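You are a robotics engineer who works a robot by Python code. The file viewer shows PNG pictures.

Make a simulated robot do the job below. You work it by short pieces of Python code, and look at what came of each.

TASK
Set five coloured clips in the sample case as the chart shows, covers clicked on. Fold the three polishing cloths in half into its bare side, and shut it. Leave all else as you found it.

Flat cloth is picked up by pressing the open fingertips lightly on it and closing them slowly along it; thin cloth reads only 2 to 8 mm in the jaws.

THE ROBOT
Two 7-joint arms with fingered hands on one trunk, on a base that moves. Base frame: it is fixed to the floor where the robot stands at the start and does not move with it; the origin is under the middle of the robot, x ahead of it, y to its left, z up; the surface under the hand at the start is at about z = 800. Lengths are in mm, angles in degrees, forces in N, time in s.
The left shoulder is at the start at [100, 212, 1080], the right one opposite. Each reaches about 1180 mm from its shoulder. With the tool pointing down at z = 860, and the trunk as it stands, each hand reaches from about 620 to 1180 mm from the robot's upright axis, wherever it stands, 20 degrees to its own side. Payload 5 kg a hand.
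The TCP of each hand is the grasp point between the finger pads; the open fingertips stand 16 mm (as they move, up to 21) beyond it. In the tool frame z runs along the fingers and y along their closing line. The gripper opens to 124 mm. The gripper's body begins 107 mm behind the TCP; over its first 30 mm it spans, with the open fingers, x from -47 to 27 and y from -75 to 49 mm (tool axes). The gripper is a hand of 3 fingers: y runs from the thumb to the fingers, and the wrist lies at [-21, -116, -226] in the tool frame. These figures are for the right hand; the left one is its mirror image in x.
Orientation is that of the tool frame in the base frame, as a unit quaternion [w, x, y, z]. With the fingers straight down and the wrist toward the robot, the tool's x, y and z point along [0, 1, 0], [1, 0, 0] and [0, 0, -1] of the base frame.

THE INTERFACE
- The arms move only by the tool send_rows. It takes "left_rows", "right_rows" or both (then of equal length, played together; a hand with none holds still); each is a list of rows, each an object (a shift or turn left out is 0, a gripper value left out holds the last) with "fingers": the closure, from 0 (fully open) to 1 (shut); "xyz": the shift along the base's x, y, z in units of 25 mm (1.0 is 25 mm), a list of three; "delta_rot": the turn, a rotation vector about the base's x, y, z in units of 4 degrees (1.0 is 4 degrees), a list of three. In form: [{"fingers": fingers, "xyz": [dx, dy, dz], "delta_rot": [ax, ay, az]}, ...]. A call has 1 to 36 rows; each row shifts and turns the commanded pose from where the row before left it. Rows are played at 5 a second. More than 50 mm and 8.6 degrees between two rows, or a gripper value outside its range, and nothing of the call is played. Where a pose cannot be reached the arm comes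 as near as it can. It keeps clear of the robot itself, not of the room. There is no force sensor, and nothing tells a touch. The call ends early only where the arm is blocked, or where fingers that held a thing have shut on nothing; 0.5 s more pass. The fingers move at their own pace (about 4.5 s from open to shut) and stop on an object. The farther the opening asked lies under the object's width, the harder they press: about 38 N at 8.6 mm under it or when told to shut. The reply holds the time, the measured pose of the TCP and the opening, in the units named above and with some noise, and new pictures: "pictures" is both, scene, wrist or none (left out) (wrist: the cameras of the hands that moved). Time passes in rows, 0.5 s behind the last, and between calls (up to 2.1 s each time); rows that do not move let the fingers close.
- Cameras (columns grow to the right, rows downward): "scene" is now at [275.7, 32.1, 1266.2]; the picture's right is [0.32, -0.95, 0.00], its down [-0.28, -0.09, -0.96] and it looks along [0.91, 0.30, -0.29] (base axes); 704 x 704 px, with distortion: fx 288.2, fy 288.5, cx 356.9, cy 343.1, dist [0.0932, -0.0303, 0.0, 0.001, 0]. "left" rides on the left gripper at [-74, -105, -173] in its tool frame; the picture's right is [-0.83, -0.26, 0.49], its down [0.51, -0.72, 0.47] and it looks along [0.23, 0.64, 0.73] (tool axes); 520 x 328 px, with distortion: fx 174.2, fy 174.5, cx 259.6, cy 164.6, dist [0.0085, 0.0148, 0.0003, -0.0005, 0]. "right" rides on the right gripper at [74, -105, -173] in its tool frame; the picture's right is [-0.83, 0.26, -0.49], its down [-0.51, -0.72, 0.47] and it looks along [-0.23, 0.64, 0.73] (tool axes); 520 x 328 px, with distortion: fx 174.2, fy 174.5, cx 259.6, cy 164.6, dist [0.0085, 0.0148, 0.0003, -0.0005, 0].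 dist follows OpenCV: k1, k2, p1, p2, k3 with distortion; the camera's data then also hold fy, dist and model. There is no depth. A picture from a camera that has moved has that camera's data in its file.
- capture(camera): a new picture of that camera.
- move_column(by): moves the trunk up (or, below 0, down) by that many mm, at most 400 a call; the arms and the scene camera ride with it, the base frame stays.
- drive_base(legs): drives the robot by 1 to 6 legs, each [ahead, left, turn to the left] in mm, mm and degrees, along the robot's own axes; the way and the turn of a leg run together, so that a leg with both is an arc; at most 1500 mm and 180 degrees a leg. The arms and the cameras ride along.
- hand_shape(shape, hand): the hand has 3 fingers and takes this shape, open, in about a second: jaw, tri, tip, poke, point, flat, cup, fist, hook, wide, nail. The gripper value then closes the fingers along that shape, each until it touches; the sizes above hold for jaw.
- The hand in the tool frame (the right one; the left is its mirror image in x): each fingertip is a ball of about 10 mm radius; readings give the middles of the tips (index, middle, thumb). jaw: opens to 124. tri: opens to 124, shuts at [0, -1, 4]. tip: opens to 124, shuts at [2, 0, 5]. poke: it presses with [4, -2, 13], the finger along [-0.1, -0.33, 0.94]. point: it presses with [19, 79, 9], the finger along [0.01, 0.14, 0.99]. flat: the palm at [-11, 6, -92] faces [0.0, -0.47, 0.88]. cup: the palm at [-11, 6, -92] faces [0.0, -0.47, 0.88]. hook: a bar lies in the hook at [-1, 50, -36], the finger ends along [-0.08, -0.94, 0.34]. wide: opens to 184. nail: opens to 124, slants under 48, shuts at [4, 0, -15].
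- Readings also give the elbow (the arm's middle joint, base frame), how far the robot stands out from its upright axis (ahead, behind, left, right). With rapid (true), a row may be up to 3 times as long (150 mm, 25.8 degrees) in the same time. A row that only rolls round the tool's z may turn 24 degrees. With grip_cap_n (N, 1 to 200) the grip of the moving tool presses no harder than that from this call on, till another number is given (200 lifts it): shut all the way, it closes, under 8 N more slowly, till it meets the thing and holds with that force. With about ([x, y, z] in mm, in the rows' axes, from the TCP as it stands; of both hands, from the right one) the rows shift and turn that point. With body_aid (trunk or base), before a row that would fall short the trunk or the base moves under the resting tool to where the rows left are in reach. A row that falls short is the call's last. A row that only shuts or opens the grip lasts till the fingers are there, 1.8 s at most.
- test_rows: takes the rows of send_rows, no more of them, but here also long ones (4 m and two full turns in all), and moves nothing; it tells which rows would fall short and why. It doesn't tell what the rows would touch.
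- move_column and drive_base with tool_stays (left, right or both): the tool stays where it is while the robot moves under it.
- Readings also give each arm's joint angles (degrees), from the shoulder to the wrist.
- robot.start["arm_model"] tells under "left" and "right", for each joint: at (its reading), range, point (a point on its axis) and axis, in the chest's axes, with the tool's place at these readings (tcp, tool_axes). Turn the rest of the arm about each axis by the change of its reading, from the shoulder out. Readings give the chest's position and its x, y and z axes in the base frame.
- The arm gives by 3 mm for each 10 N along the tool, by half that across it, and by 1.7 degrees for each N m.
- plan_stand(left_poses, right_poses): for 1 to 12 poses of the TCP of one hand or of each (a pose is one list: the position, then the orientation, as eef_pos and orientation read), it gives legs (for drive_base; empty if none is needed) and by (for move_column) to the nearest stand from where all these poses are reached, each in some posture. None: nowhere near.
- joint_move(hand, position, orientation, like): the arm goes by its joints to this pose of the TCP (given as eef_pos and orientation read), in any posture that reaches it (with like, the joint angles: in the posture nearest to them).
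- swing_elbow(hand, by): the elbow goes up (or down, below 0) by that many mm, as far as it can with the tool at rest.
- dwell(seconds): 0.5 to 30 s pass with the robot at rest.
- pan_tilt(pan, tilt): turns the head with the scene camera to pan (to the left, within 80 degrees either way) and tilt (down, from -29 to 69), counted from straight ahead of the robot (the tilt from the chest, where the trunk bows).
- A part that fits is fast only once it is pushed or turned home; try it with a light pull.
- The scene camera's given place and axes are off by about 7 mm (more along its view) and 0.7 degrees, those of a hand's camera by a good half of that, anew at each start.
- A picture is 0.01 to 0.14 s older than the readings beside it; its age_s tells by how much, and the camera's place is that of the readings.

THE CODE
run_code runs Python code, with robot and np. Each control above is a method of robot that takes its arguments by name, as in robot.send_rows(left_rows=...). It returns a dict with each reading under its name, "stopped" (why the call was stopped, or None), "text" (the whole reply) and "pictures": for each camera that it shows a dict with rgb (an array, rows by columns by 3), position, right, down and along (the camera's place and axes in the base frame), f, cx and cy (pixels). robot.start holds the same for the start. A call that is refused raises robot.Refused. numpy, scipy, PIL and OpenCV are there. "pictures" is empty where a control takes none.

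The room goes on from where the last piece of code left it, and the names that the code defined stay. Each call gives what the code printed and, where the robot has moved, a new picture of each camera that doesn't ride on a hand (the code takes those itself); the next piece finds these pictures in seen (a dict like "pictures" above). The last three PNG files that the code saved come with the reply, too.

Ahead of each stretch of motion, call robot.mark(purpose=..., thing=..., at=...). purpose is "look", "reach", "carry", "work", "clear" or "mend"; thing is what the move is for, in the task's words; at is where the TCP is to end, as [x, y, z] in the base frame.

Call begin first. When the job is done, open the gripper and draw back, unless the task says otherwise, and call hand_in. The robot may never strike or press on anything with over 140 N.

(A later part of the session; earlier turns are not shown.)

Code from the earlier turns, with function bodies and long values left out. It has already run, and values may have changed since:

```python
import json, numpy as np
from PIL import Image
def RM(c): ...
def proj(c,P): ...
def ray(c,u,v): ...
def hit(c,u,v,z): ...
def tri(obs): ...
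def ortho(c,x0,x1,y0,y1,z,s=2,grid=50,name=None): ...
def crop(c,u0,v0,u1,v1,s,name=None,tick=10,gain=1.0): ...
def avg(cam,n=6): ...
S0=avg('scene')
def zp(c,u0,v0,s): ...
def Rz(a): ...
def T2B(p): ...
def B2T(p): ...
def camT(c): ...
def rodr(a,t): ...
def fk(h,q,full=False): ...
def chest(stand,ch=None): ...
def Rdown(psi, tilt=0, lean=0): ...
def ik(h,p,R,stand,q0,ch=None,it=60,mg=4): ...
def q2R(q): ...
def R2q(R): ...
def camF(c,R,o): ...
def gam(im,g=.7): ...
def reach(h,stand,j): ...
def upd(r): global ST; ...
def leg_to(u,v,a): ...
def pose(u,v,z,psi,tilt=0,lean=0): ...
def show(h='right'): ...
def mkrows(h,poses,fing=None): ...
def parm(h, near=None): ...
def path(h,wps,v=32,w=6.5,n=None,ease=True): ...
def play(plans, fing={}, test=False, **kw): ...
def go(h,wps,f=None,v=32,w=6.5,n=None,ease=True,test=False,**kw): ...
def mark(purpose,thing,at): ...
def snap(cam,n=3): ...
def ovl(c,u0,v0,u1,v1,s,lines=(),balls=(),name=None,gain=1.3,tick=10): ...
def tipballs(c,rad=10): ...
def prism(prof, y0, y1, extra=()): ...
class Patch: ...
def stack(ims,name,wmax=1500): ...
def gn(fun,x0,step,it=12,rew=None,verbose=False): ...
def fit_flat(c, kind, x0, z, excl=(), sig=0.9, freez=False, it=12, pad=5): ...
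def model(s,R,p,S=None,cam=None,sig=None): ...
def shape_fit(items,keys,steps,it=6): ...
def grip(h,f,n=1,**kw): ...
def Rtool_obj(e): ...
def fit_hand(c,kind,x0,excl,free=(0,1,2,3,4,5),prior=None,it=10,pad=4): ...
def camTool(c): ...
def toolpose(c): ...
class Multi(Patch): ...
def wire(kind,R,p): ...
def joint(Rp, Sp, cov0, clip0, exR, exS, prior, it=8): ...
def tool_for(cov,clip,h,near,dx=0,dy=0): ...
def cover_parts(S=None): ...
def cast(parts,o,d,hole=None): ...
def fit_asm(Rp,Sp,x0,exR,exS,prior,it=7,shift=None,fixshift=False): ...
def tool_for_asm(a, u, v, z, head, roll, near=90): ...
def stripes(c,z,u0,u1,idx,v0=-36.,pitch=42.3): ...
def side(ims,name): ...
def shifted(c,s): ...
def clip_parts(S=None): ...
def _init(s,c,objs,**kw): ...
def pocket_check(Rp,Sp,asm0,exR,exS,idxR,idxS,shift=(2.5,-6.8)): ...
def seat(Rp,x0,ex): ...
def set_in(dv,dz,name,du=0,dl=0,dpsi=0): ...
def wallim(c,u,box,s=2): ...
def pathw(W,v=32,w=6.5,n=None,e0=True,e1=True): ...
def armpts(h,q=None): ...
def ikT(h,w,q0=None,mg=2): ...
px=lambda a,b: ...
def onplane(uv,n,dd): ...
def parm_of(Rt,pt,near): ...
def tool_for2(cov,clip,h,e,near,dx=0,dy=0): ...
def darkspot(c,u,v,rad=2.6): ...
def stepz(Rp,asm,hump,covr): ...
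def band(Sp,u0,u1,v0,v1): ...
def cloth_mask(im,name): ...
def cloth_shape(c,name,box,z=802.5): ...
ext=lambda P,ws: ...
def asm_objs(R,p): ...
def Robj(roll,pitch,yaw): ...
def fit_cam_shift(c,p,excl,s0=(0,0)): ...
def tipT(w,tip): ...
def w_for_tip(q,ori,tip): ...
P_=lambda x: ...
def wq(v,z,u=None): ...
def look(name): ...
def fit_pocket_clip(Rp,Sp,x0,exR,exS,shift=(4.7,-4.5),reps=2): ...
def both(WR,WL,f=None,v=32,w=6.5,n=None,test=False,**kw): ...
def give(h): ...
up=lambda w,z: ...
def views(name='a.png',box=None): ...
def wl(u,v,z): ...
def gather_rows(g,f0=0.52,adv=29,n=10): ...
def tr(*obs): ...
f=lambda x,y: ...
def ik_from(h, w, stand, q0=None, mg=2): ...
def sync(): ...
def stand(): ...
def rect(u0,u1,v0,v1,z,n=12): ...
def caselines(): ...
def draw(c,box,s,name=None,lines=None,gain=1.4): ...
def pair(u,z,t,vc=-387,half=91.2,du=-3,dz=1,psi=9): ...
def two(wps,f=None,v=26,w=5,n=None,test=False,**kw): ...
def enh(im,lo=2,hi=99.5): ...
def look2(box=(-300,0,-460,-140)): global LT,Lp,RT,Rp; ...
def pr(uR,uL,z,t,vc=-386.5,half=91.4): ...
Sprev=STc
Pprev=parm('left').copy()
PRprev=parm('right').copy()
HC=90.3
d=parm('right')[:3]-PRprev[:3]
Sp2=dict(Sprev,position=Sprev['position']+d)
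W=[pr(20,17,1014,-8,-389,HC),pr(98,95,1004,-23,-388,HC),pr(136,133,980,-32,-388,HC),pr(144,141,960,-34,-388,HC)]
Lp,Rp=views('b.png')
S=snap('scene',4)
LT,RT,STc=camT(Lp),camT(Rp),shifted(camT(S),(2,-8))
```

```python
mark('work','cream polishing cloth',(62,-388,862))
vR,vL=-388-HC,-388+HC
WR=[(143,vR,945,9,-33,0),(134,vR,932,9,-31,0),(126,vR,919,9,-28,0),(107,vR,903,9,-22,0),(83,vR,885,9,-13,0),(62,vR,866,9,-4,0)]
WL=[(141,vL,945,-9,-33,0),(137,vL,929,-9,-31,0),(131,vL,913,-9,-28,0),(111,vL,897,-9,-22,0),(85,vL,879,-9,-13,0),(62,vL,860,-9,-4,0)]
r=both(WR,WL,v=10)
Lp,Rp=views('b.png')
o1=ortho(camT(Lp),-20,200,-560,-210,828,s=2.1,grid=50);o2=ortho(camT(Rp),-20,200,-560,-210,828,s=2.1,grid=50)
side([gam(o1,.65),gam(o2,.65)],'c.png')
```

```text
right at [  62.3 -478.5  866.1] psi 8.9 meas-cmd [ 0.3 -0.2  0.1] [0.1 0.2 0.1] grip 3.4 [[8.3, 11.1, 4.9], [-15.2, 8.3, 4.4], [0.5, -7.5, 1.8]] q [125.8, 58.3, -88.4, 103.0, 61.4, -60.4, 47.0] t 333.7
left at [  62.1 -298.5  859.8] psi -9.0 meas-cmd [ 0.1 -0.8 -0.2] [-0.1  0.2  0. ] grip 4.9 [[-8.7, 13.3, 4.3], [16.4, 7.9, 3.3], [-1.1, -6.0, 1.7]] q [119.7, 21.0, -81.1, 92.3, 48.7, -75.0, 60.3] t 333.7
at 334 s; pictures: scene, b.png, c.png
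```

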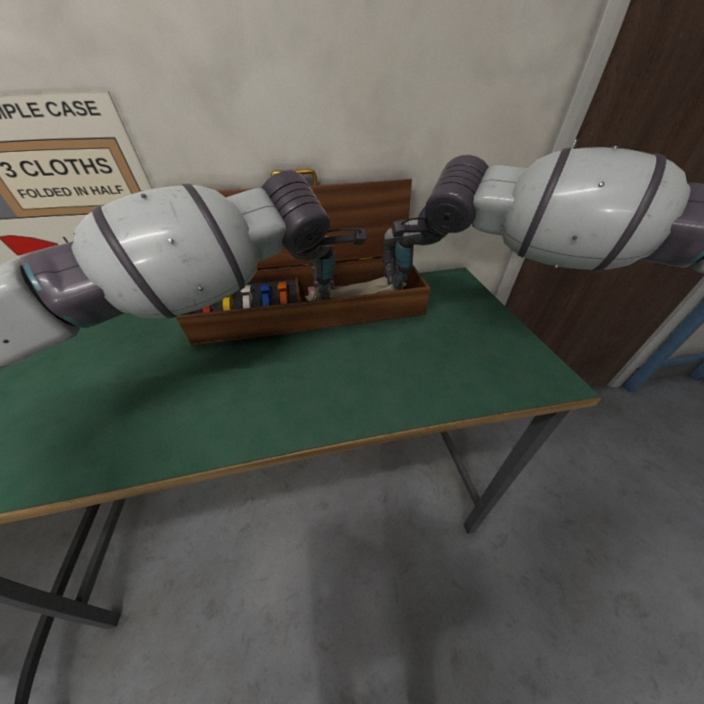

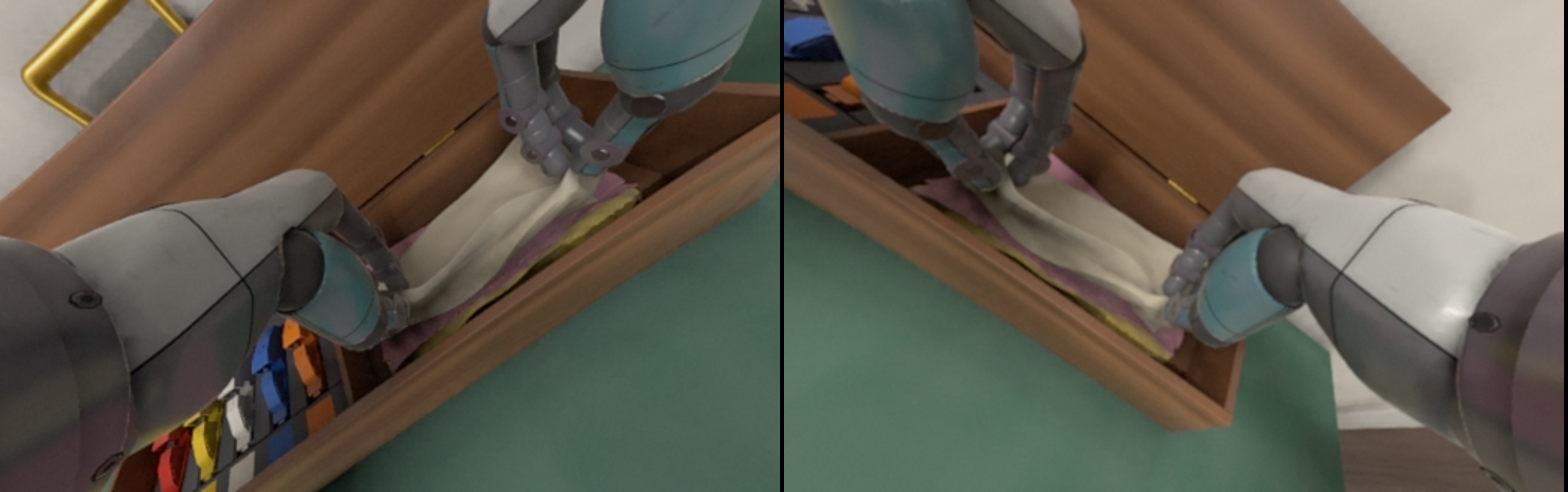

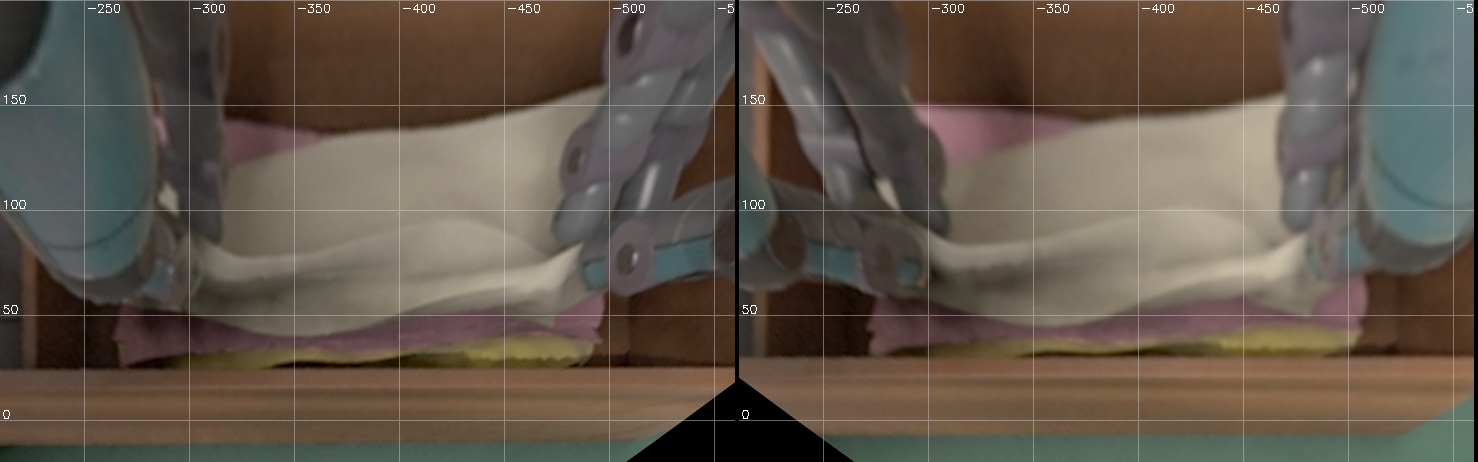

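```python
Lp=snap('left',8);Rp=snap('right',8);S=snap('scene',8)
a=enh(crop(Rp,115,85,275,240,6));b=enh(crop(Lp,245,75,425,245,6))
Image.fromarray(a).save('a.png');Image.fromarray(b).save('b.png')
Image.fromarray(enh(crop(S,295,260,425,310,11))).save('c.png')
```

```text
at 334 s; pictures: a.png, b.png, c.png
```

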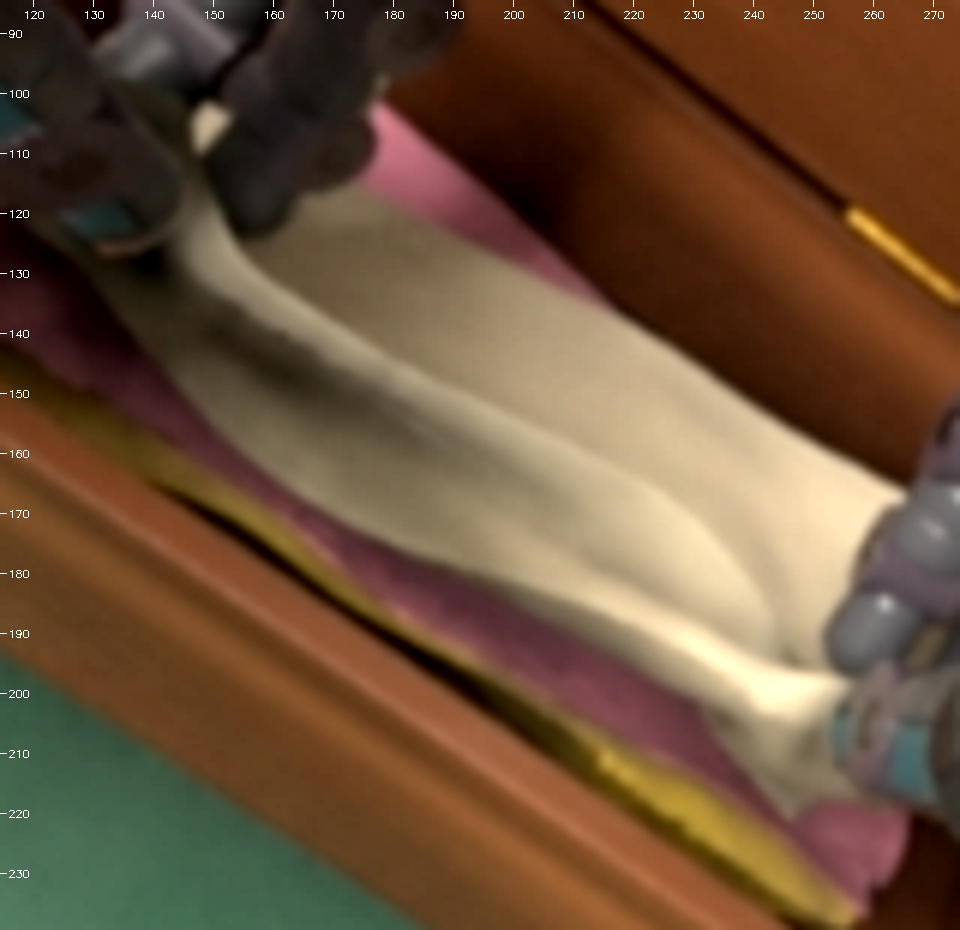

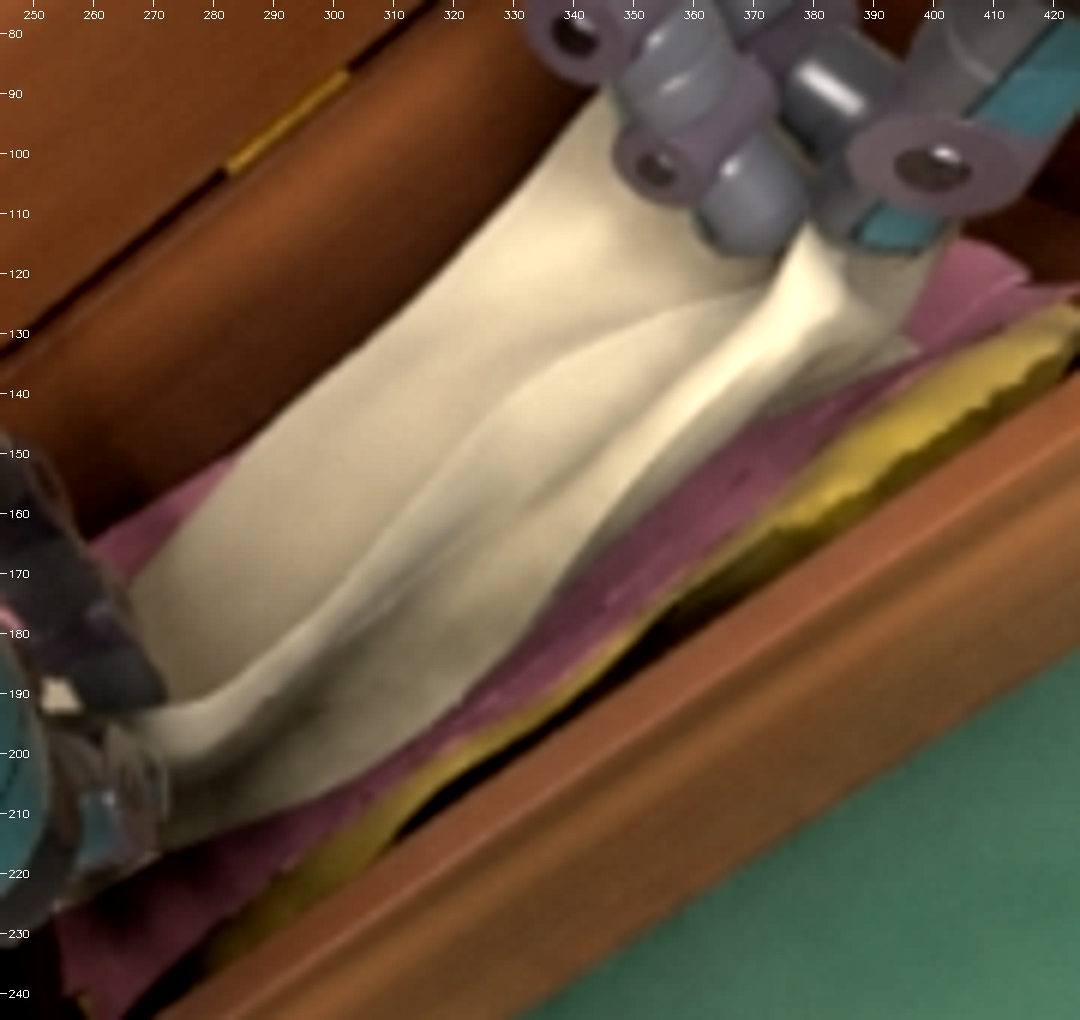

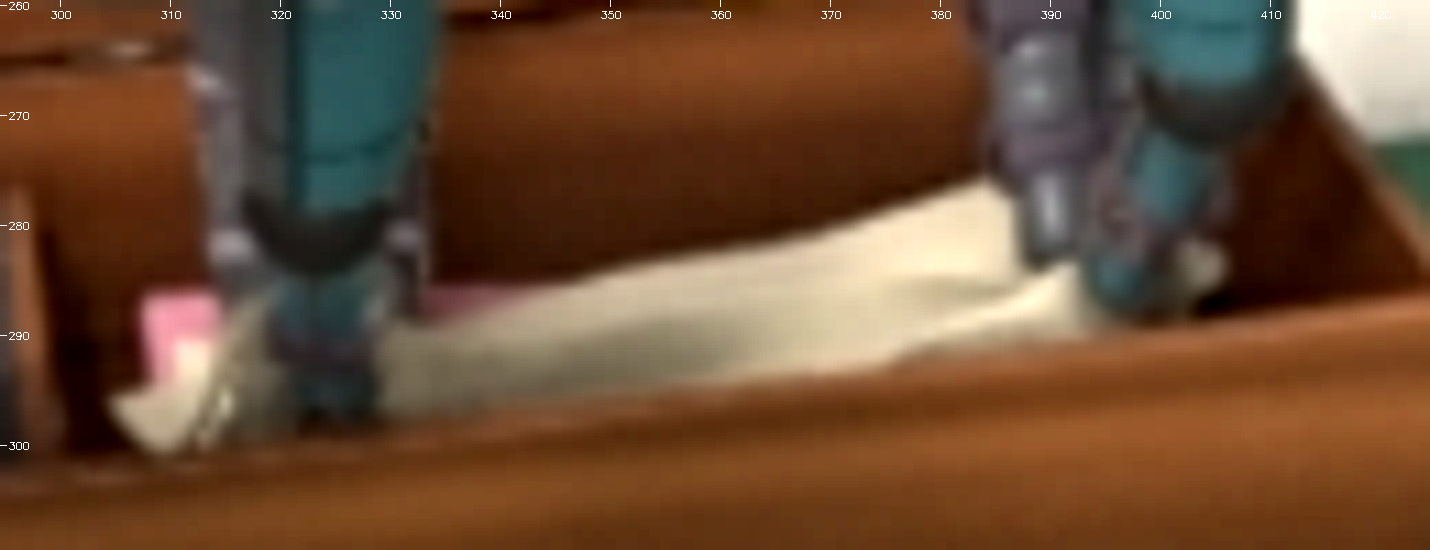

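```python
mark('work','cream polishing cloth',(69,-388,850))
r=both([(65,vR,860,9,-6,0),(66,vR,854,9,-8,0)],[(70,vL,855,-9,-8,0),(76,vL,848,-9,-12,0)],n=5)
r=upd(robot.send_rows(left_rows=[{'fingers':.85},{}],right_rows=[{'fingers':.85},{}]))
if r['stopped']: sync()
mark('clear','cream polishing cloth',(85,-388,945))
WR=[(58,vR,855,9,-4,0),(52,vR,862,9,0,0),(54,vR,890,9,0,0),(68,vR-1,922,9,0,0),(85,vR-2,945,9,0,0)]
WL=[(64,vL,849,-9,-5,0),(53,vL,857,-9,0,0),(53,vL,887,-9,0,0),(66,vL+1,921,-9,0,0),(82,vL+2,944,-9,0,0)]
r=both(WR,WL,v=12)
Lp,Rp=views('b.png')
o1=ortho(camT(Lp),-20,200,-560,-210,832,s=2.1,grid=50);o2=ortho(camT(Rp),-20,200,-560,-210,832,s=2.1,grid=50)
side([gam(o1,.7),gam(o2,.7)],'c.png')
```

```text
right at [  65.8 -479.   854. ] psi 9.0 meas-cmd [-0.2 -0.7  0. ] [ 0.1 -0.1  0. ] grip 3.4 [[8.3, 11.1, 4.9], [-15.2, 8.3, 4.4], [0.5, -7.5, 1.8]] q [123.7, 59.3, -88.4, 104.7, 55.5, -57.0, 50.2] t 335.4
left at [  75.4 -298.8  848.5] psi -9.0 meas-cmd [-0.6 -1.1  0.5] [ 0.1 -0.  -0. ] grip 4.9 [[-8.7, 13.3, 4.3], [16.4, 7.9, 3.3], [-1.1, -5.8, 1.2]] q [118.0, 22.4, -82.8, 95.0, 39.1, -70.4, 65.1] t 335.4
right at [  85.  -481.3  944.9] psi 9.0 meas-cmd [-0.  -1.  -0.1] [ 0.1 -0.2 -0. ] grip 18.6 [[9.6, 19.7, 4.5], [-16.1, 19.0, 4.8], [-0.7, -19.9, 3.8]] q [131.8, 54.2, -86.5, 95.2, 71.3, -68.0, 39.1] t 339.8
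left at [  81.7 -296.7  944.4] psi -9.0 meas-cmd [-0.3 -1.   0.4] [-0.2 -0.2  0. ] grip 17.5 [[-8.4, 19.2, 4.5], [15.4, 18.8, 4.1], [-0.1, -20.2, 3.8]] q [125.6, 18.3, -77.8, 84.8, 58.5, -79.0, 53.4] t 339.8
at 340 s; pictures: scene, b.png, c.png
```

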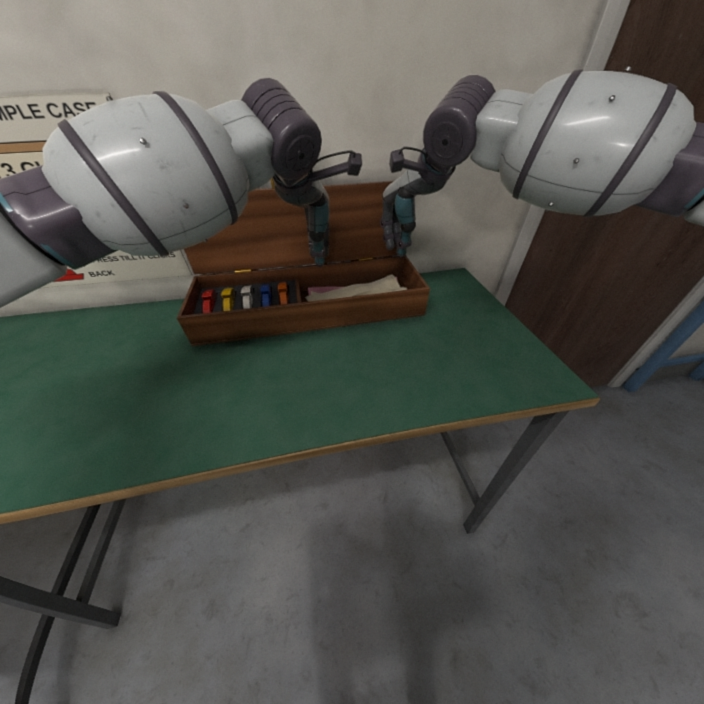

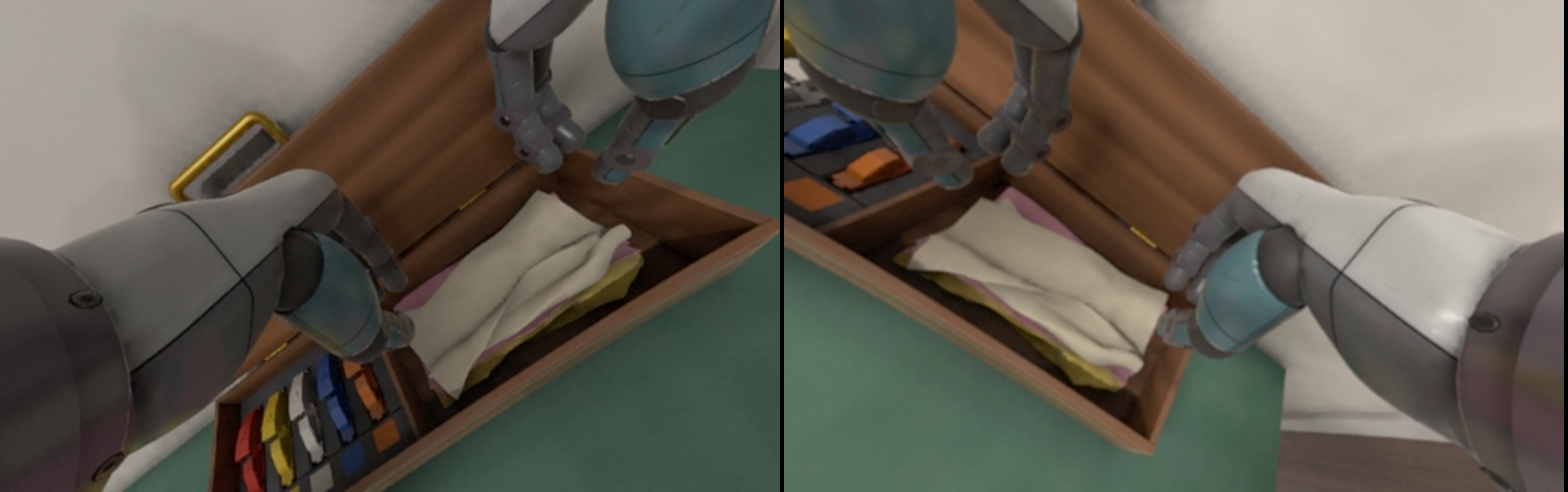

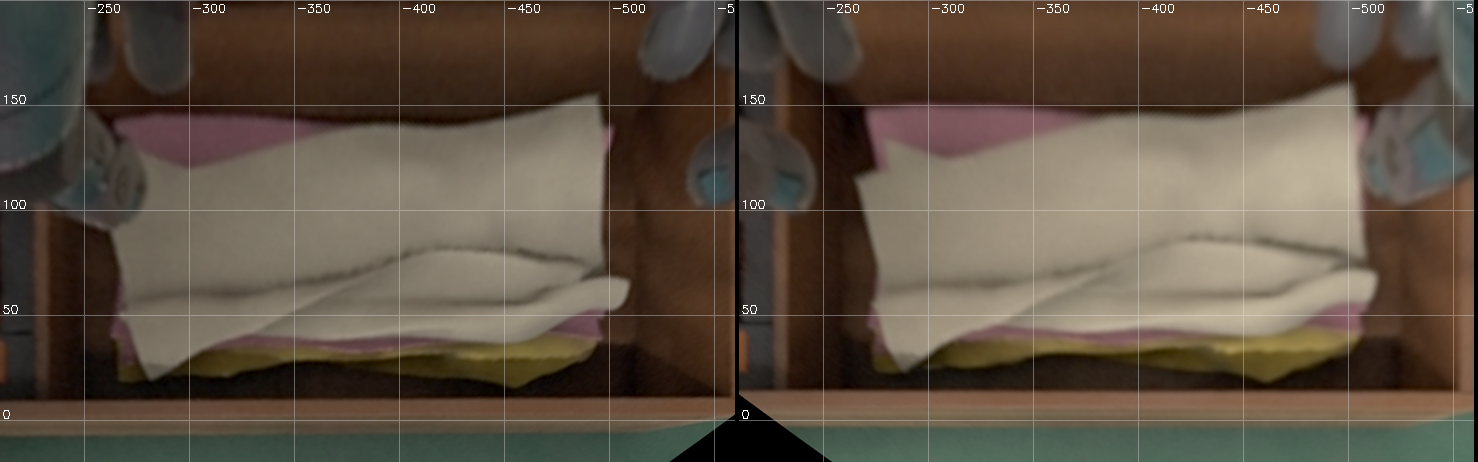

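```python
Lp=snap('left',10);Rp=snap('right',10);S=snap('scene',8)
a=enh(crop(Rp,65,110,270,270,6));b=enh(crop(Lp,255,115,440,280,6))
Image.fromarray(a).save('a.png');Image.fromarray(b).save('b.png')
Image.fromarray(enh(crop(S,295,260,425,310,11))).save('c.png')
```

```text
at 340 s; pictures: a.png, b.png, c.png
```

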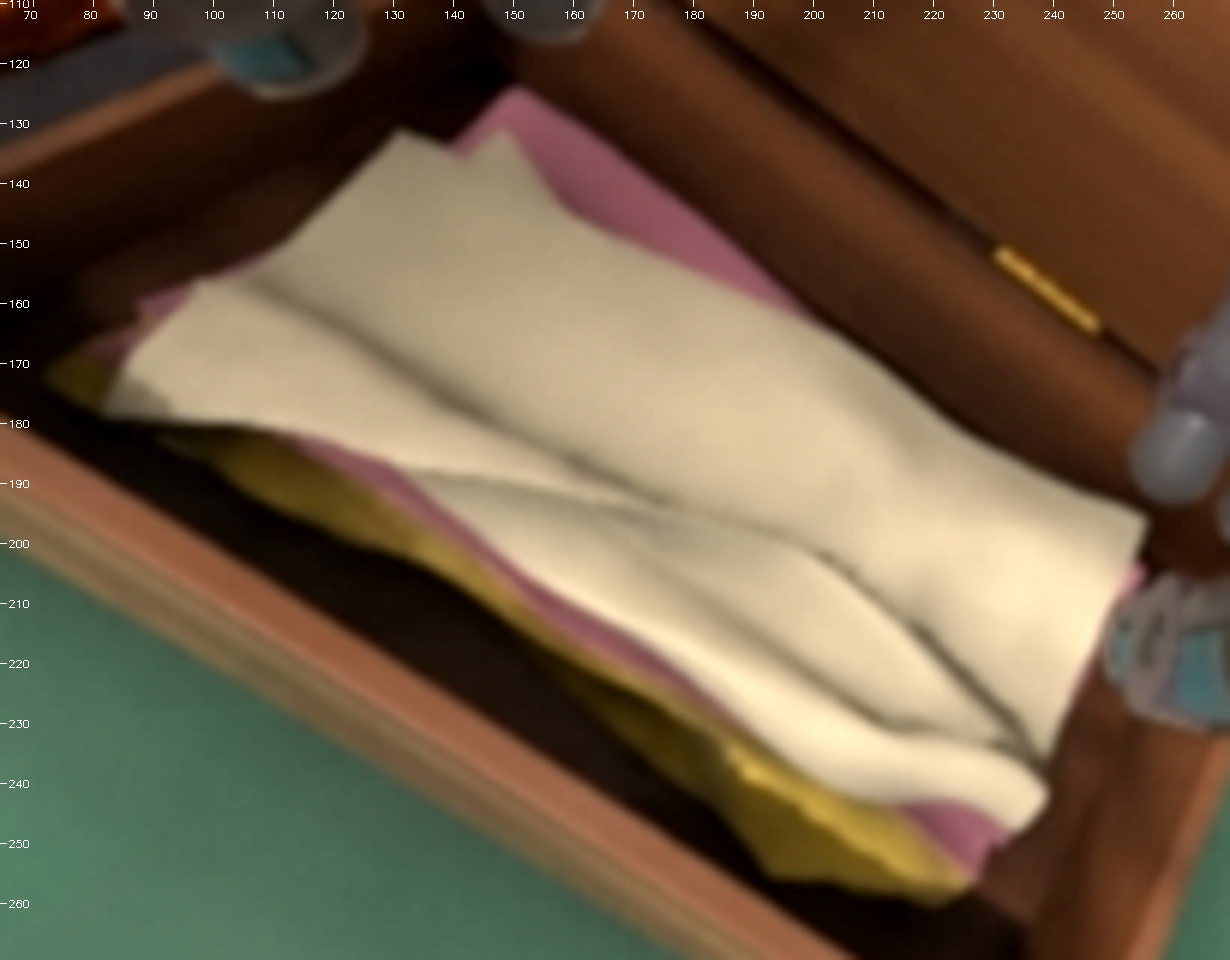

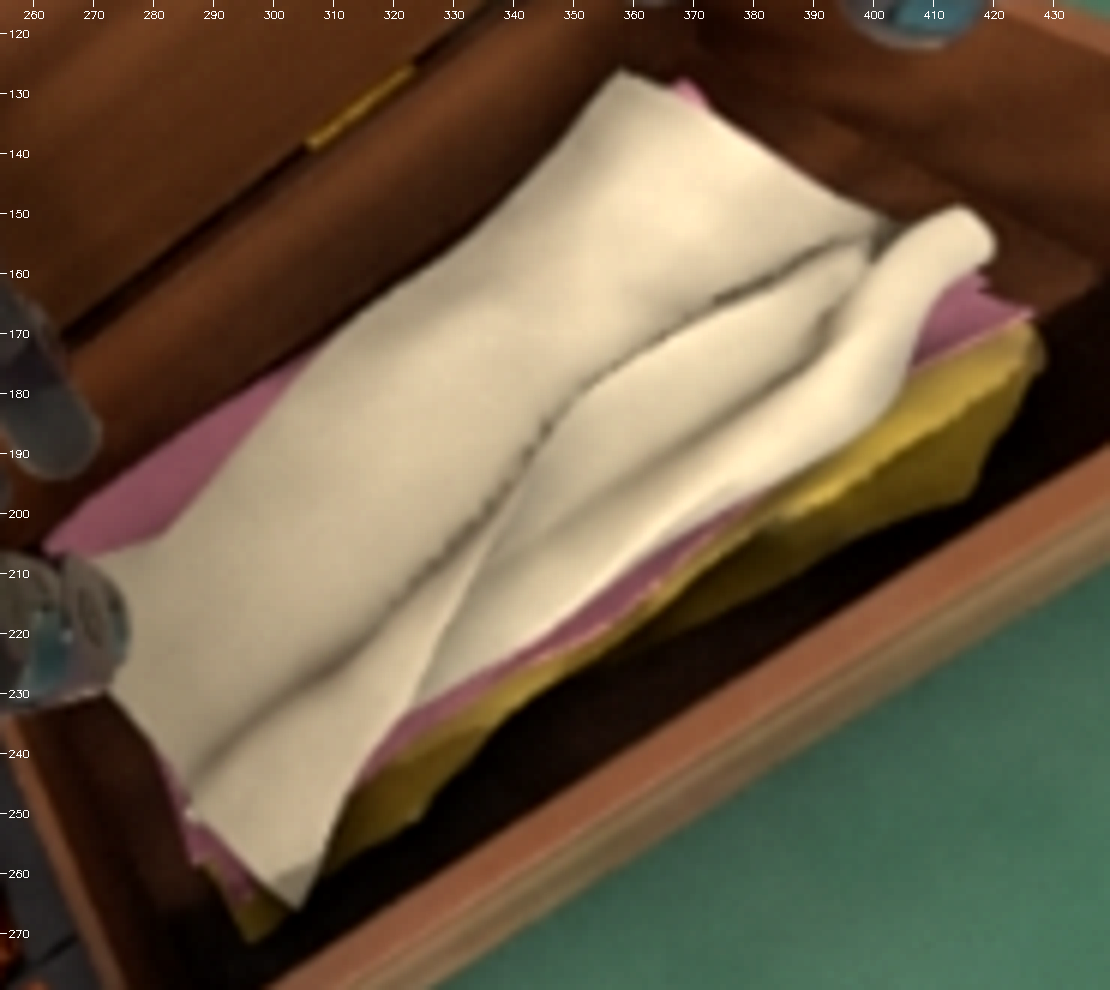

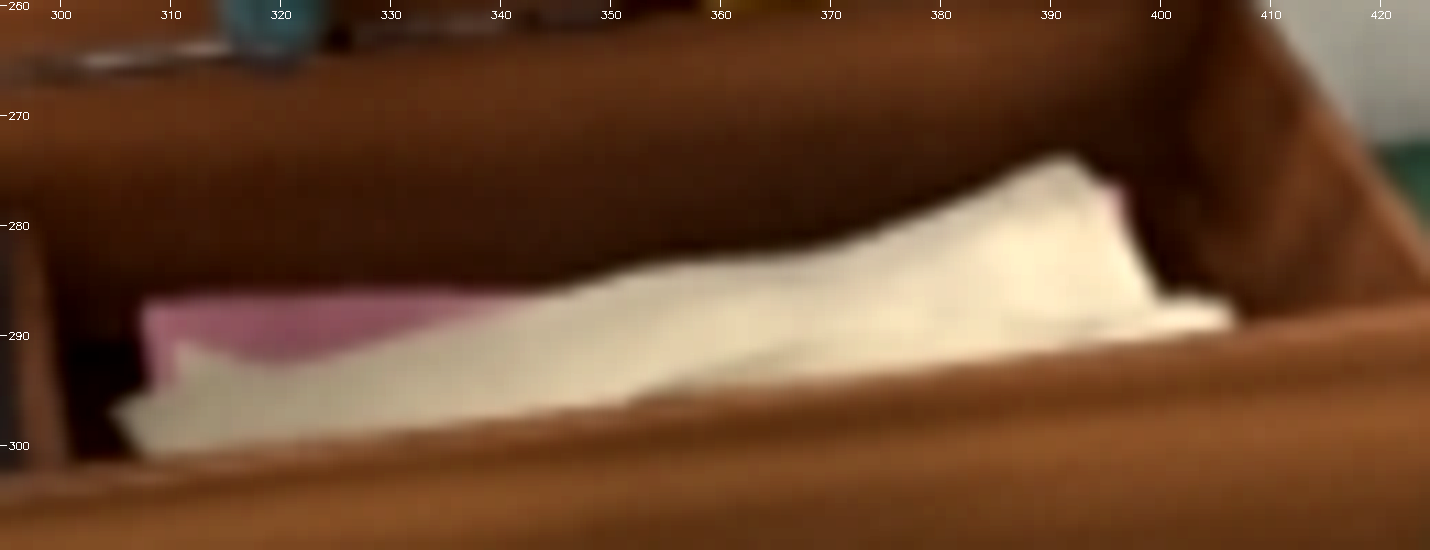

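```python
LT,RT,STc=camT(Lp),camT(Rp),shifted(camT(S),(2,-8))
LT2=dict(LT,position=LT['position']+[4.5,-3,1])
pts={'A top R corner':((255.5,195.5),(358,126),(391,273.5)),'B roll end':((239,242),(415,149),(405,287)),'C pink LB':((150.5,124),(261.5,205.5),(307.5,286.5)),
'D cream L fold':((82,178.5),(304,265.5),None),'E Z apex':((201,201),(351,179),None),'F yellow LF':((72,172),(296,271),None),'G yellow bulge':((192,255),(415,197),None),
'H bottom L':((148.5,131),None,(311,290.5)),'I top L':((131,131),None,(304.5,297)),'J valley R end':((238,237),(401,152),None),'K pink RF':((227,256),(426.5,166.5),None)}
for k,(a,b,c) in pts.items():
    obs=[(cam,uv) for cam,uv in((RT,a),(LT2,b),(STc,c)) if uv is not None];print(k,*tr(*obs))
o=ortho(RT,-10,190,-540,-230,836,s=3,grid=0);m=cloth_mask(o,'cream');print('cream footprint',m.sum()/9,'ratio',m.sum()/9/(247**2))
Image.fromarray(np.where(m[...,None],o,o//3)).save('a.png')
```

```text
A top R corner [ 157.5 -496.6  836.6] [[-1.0, -0.8], [0.1, -0.4], [0.7, 0.1]]
B roll end [  64.3 -505.1  848.5] [[-1.2, -1.6], [0.9, -0.3], [0.8, -0.0]]
C pink LB [ 152.  -265.3  824.8] [[-0.8, -0.9], [0.0, -0.5], [0.5, 0.5]]
D cream L fold [  27.  -280.4  815.2] [[0.4, -0.3], [0.2, 0.3]]
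E Z apex [  92.1 -423.   820.9] [[0.0, -0.1], [0.0, 0.1]]
F yellow LF [  28.2 -263.2  809.1] [[0.2, -0.1], [0.1, 0.2]]
G yellow bulge [  20.4 -460.8  826.3] [[0.6, -1.0], [1.1, 0.8]]
H bottom L [ 141.6 -272.4  818.9] [[-0.2, -0.5], [0.3, 0.2]]
I top L [ 125.6 -253.3  811.4] [[-0.1, -0.4], [0.2, 0.2]]
J valley R end [  92.1 -520.3  789.1] [[0.5, -0.9], [1.0, 0.7]]
K pink RF [  49.4 -513.8  804.6] [[0.2, -0.4], [0.5, 0.4]]
cream footprint 19566.555555555555 ratio 0.32071588709133986
at 340 s; pictures: a.png
```

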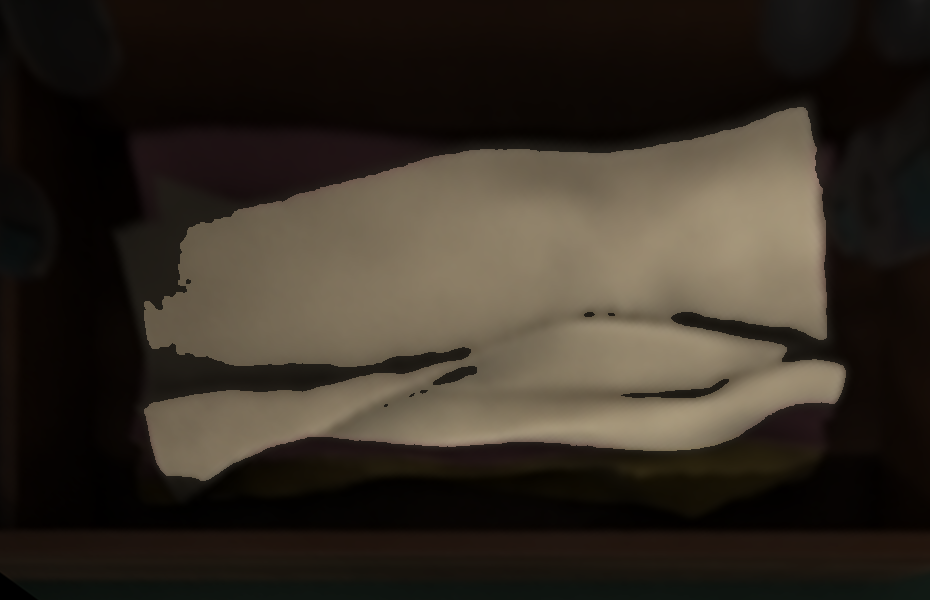

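```python
Lh=snap('left',12);Sh=snap('scene',10)
a=enh(crop(Lh,100,60,210,150,9))
Image.fromarray(a).save('a.png')
Image.fromarray(enh(crop(Sh,225,160,335,280,8))).save('b.png')
a=enh(crop(S0,325,320,405,360,12));Image.fromarray(a).save('c.png')
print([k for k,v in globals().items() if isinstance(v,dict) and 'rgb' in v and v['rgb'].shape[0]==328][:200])
```

```text
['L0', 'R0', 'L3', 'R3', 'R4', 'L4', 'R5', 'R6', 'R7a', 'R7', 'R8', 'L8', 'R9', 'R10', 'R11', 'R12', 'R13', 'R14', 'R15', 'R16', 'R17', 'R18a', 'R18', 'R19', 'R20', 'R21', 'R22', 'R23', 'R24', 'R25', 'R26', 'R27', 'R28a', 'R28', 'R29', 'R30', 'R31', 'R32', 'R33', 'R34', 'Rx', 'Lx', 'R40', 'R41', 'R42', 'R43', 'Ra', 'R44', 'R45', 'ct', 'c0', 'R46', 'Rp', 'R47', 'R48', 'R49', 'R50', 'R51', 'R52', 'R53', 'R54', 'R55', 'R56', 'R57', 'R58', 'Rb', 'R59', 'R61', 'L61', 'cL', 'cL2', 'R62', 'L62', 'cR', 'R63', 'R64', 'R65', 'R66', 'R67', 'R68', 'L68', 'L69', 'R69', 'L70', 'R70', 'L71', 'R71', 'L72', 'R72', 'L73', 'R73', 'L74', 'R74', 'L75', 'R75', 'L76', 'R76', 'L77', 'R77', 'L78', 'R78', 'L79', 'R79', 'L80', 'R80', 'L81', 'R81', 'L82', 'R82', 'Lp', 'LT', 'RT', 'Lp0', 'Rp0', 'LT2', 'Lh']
at 340 s; pictures: a.png, b.png, c.png
```

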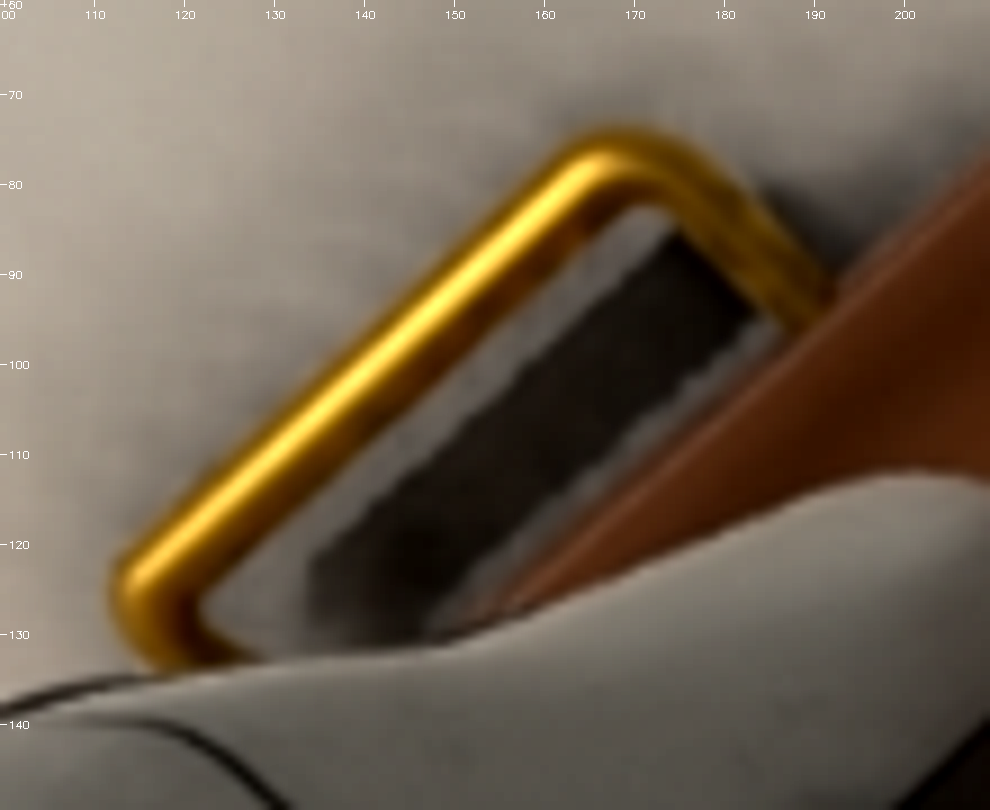

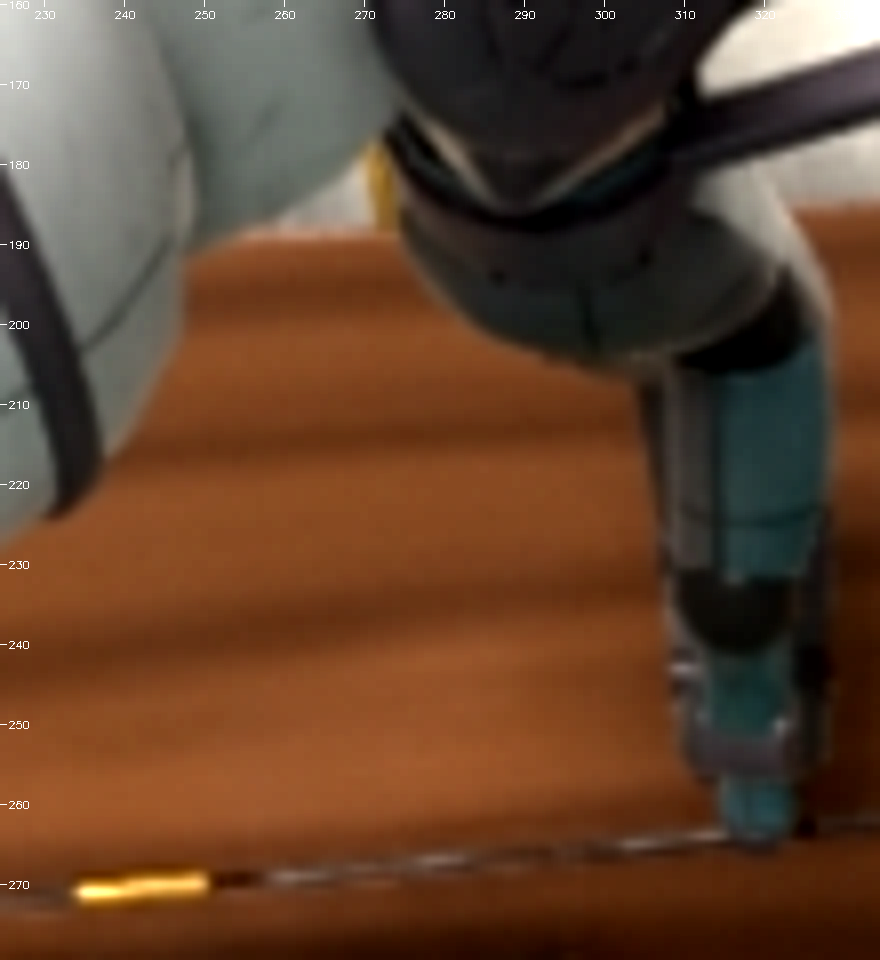

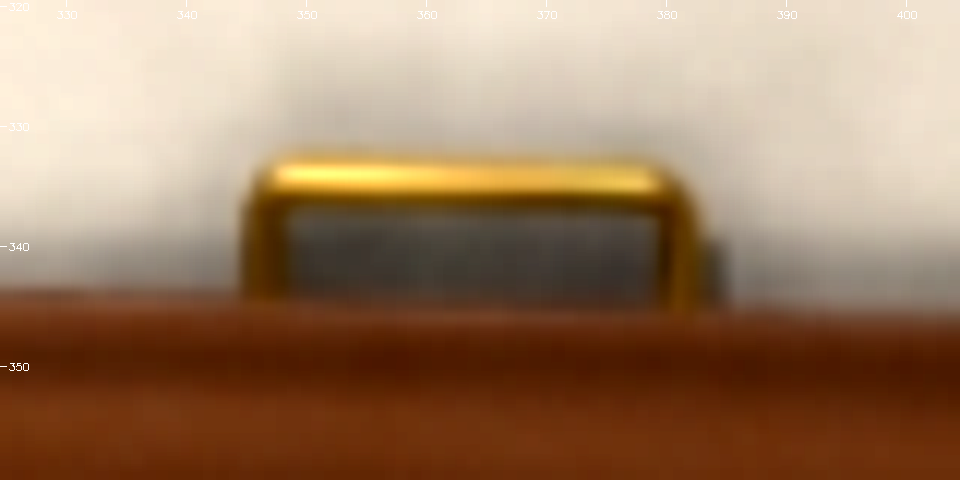

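```python
def cam_at(c,w):
    # camera c (taken on a hand) moved with the tool to pose w, in the case frame
    p,R=pose(*w);d=dict(c);M=R@c['tR'].T
    d['position']=p+M@(np.array(c['position'])-c['tp'])
    for k in('right','down','along'): d[k]=M@np.array(c[k])
    return camT(d)
obsL=[((50.2,-298.1,853.7,-9,-3.4,0),(10,60),None),((118.9,-295.5,858.3,-9.2,-31,0),(165,121),(247,61)),((97.1,-292.3,943.4,-9.1,-3.5,0),(181,193),(265,120)),
      ((17.2,-286.5,935.9,-9,-.4,0),(183,142),(249,77)),((-121.5,-289.6,1010.4,-8.8,-.6,0),(251,150),(295,114)),((62.1,-298.5,859.8,-9,-4,0),(27,75),None),((124.9,-297.4,918.1,-8.8,-28,0),(209,185),(288,126)),
      ((-63.6,-300,1011.1,-9,5.5,0),(230,161),(277,116))]
A=[(cam_at(Lh,w),f(*a)) for w,a,b in obsL]+[(camT(Lh),(114,126))]
B=[(cam_at(Lh,w),f(*b)) for w,a,b in obsL if b]+[(camT(Lh),(168.5,76))]
print('left corner',*tr(*A));print('right corner',*tr(*B))
# lid's right top corner
obsC=[((-121.5,-289.6,1010.4,-8.8,-.6,0),(427,18)),((135.5,-296.4,986.2,-9,-30.4,0),(575,47)),((-141.7,-487.2,999.4,-9,-.5,0),(312,104))]
print('lid corner',*tr(*[(cam_at(Lh,w),f(*a)) for w,a in (obsC[0],obsC[2])]))
```

```text
left corner [ 190.7 -225.7 1072.8] [[4.5, 1.1], [-0.6, 0.0], [0.6, 1.2], [-0.3, -0.1], [0.5, -0.9], [0.7, 1.8], [-1.3, -1.2], [-1.1, -0.3], [0.8, 0.6]]
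right corner [ 191.6 -309.3 1071.4] [[-1.1, 0.7], [0.6, 1.2], [1.5, 1.0], [-0.4, -2.1], [-1.6, 0.1], [0.4, -0.9], [1.0, 2.0]]
lid corner [ 193.1 -533.  1043.9] [[-0.2, -0.6], [0.3, 0.5]]
at 340 s; pictures: none, as the robot has not moved
```

```python
WR=[(80,-465,905,8,4,0),(74,-443,862,6,10,0),(73,-438,846,5,12,0),(73,-438,835,5,12,0)]
WL=[(84,-275,965,-7,-10,0),(86,-256,995,-4,-24,0),(88,-252,1010,-3,-32,0),(90,-252,1016,-3,-35,0)]
both(WR,WL,v=16,test=True)
mark('work','cream polishing cloth',(73,-438,835))
WRp=pathw([parm('right')]+WR,12,5);n=len(WRp);WLp=pathw([parm('left')]+WL,12,5,n)
r=play({'right':WRp,'left':WLp},{'right':0.9,'left':0.85});print(give('right'))
Lp,Rp=views('b.png')
```

```text
10 rows: every row is in reach
left fingertips at the last pose, as now bent (base frame): [[875.0, 231.0, 1023.0], [871.0, 254.0, 1024.0], [841.0, 234.0, 1002.0]]
right fingertips at the last pose, as now bent (base frame): [[891.0, 64.0, 826.0], [898.0, 40.0, 826.0], [857.0, 45.0, 835.0]]
right at [  73.  -438.5  835.4] psi 5.2 meas-cmd [ 0.  -0.5  0.4] [-0.  -0.1 -0.2] grip 12.5 [[8.6, 14.0, 4.6], [-16.0, 16.1, 4.2], [0.1, -17.2, 3.2]] q [126.9, 47.4, -90.4, 90.4, 73.1, -71.5, 44.4] t 342.7
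left at [  89.2 -252.5 1016.6] psi -2.9 meas-cmd [-0.8 -0.5  0.6] [-0.1  0.1 -0.1] grip 17.5 [[-8.4, 19.2, 4.5], [15.4, 18.8, 4.1], [-0.1, -20.2, 3.8]] q [124.4, 28.3, -80.6, 105.5, 21.8, -74.4, 75.3] t 342.7
[ 0.01093788 -0.53791507  0.4       ]
at 343 s; pictures: scene, b.png
```

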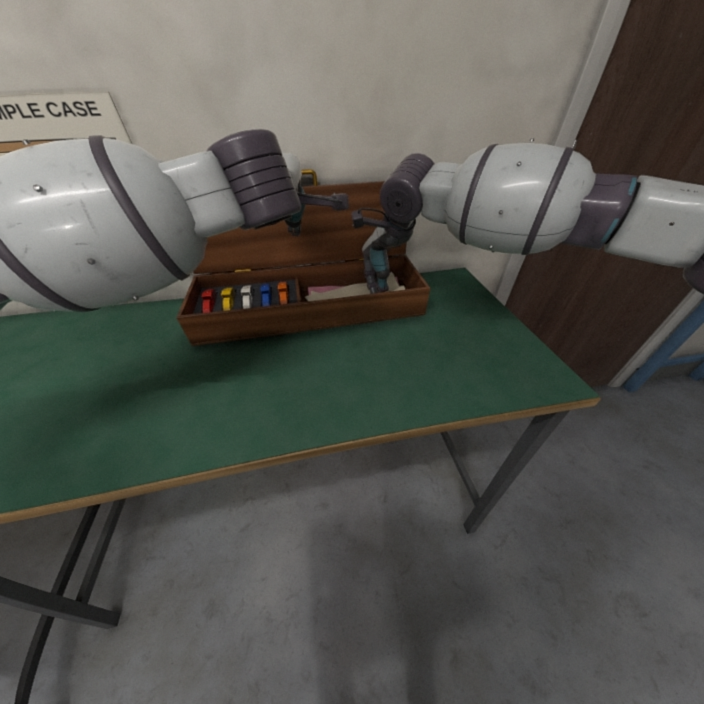

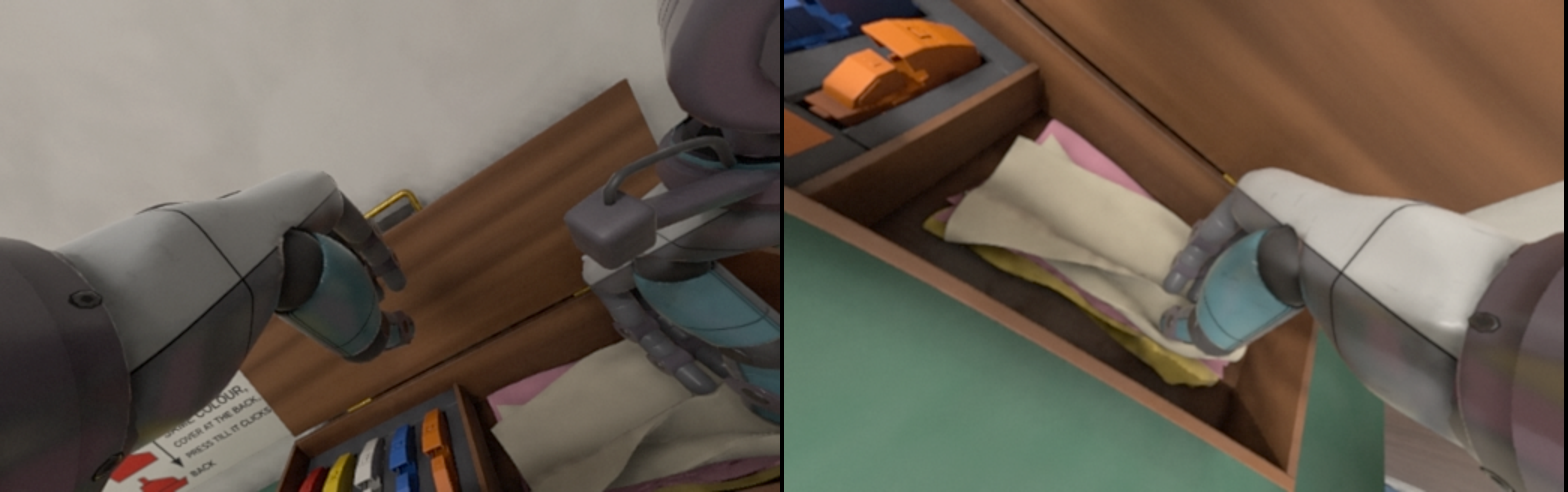

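```python
Lp=snap('left',8);Rp=snap('right',8)
a=enh(crop(Lp,420,205,520,305,7));b=enh(crop(Rp,195,150,315,270,6));side([a,b],'a.png')
```

```text
at 343 s; pictures: a.png
```

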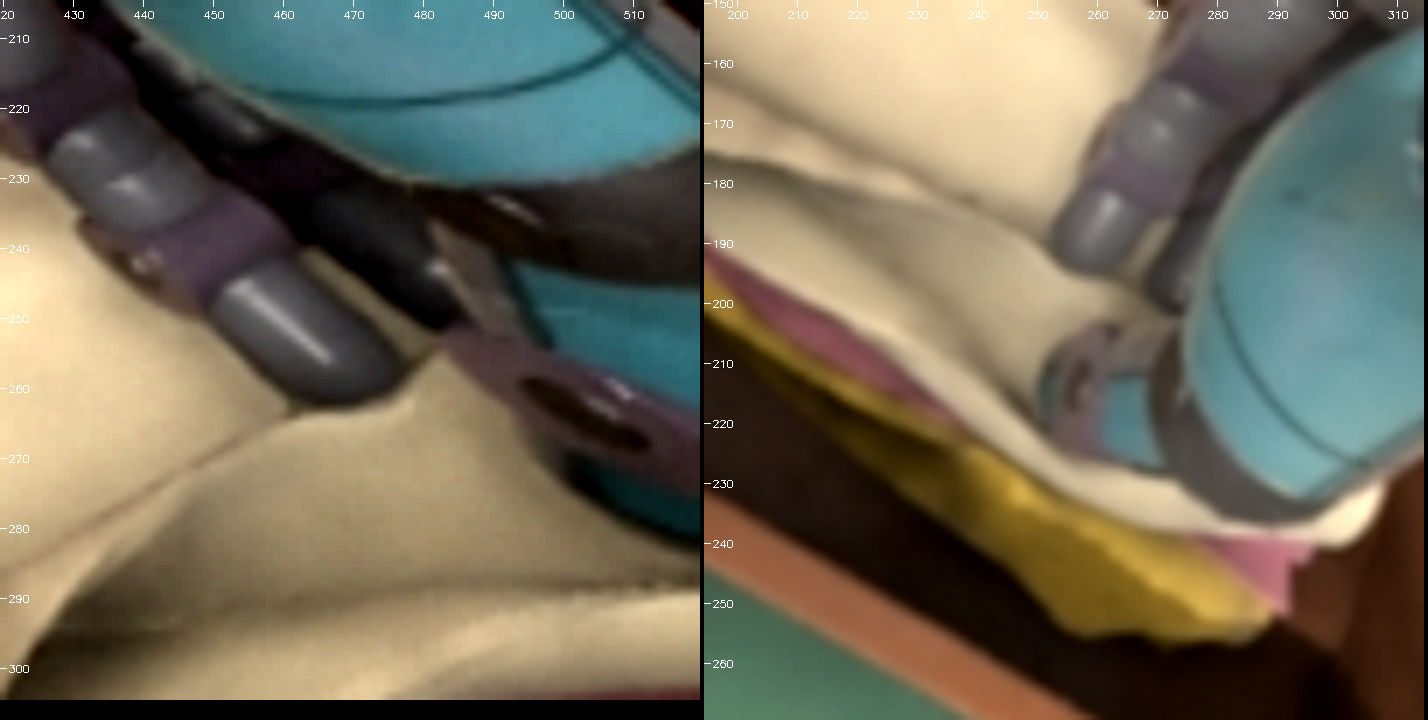

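```python
mark('work','cream polishing cloth',(40,-438,846))
r=go('right',[(62,-438,837,5,17,0),(50,-438,841,5,21,0),(40,-438,846,5,22,0)],v=7,w=3)
Lp=snap('left',4);Rp=snap('right',4)
a=enh(crop(Lp,380,200,520,328,5));b=enh(crop(Rp,150,120,320,280,4));side([a,b],'a.png')
```

```text
right at [  40.1 -439.1  846.1] psi 5.2 meas-cmd [ 0.1 -1.1  0.1] [-0.1  0.  -0.2] grip 12.5 [[8.6, 14.0, 4.6], [-15.3, 15.6, 5.3], [0.1, -17.2, 3.2]] q [127.8, 46.3, -89.5, 88.5, 80.9, -80.0, 41.6] t 344.4
at 344 s; pictures: scene, a.png
```

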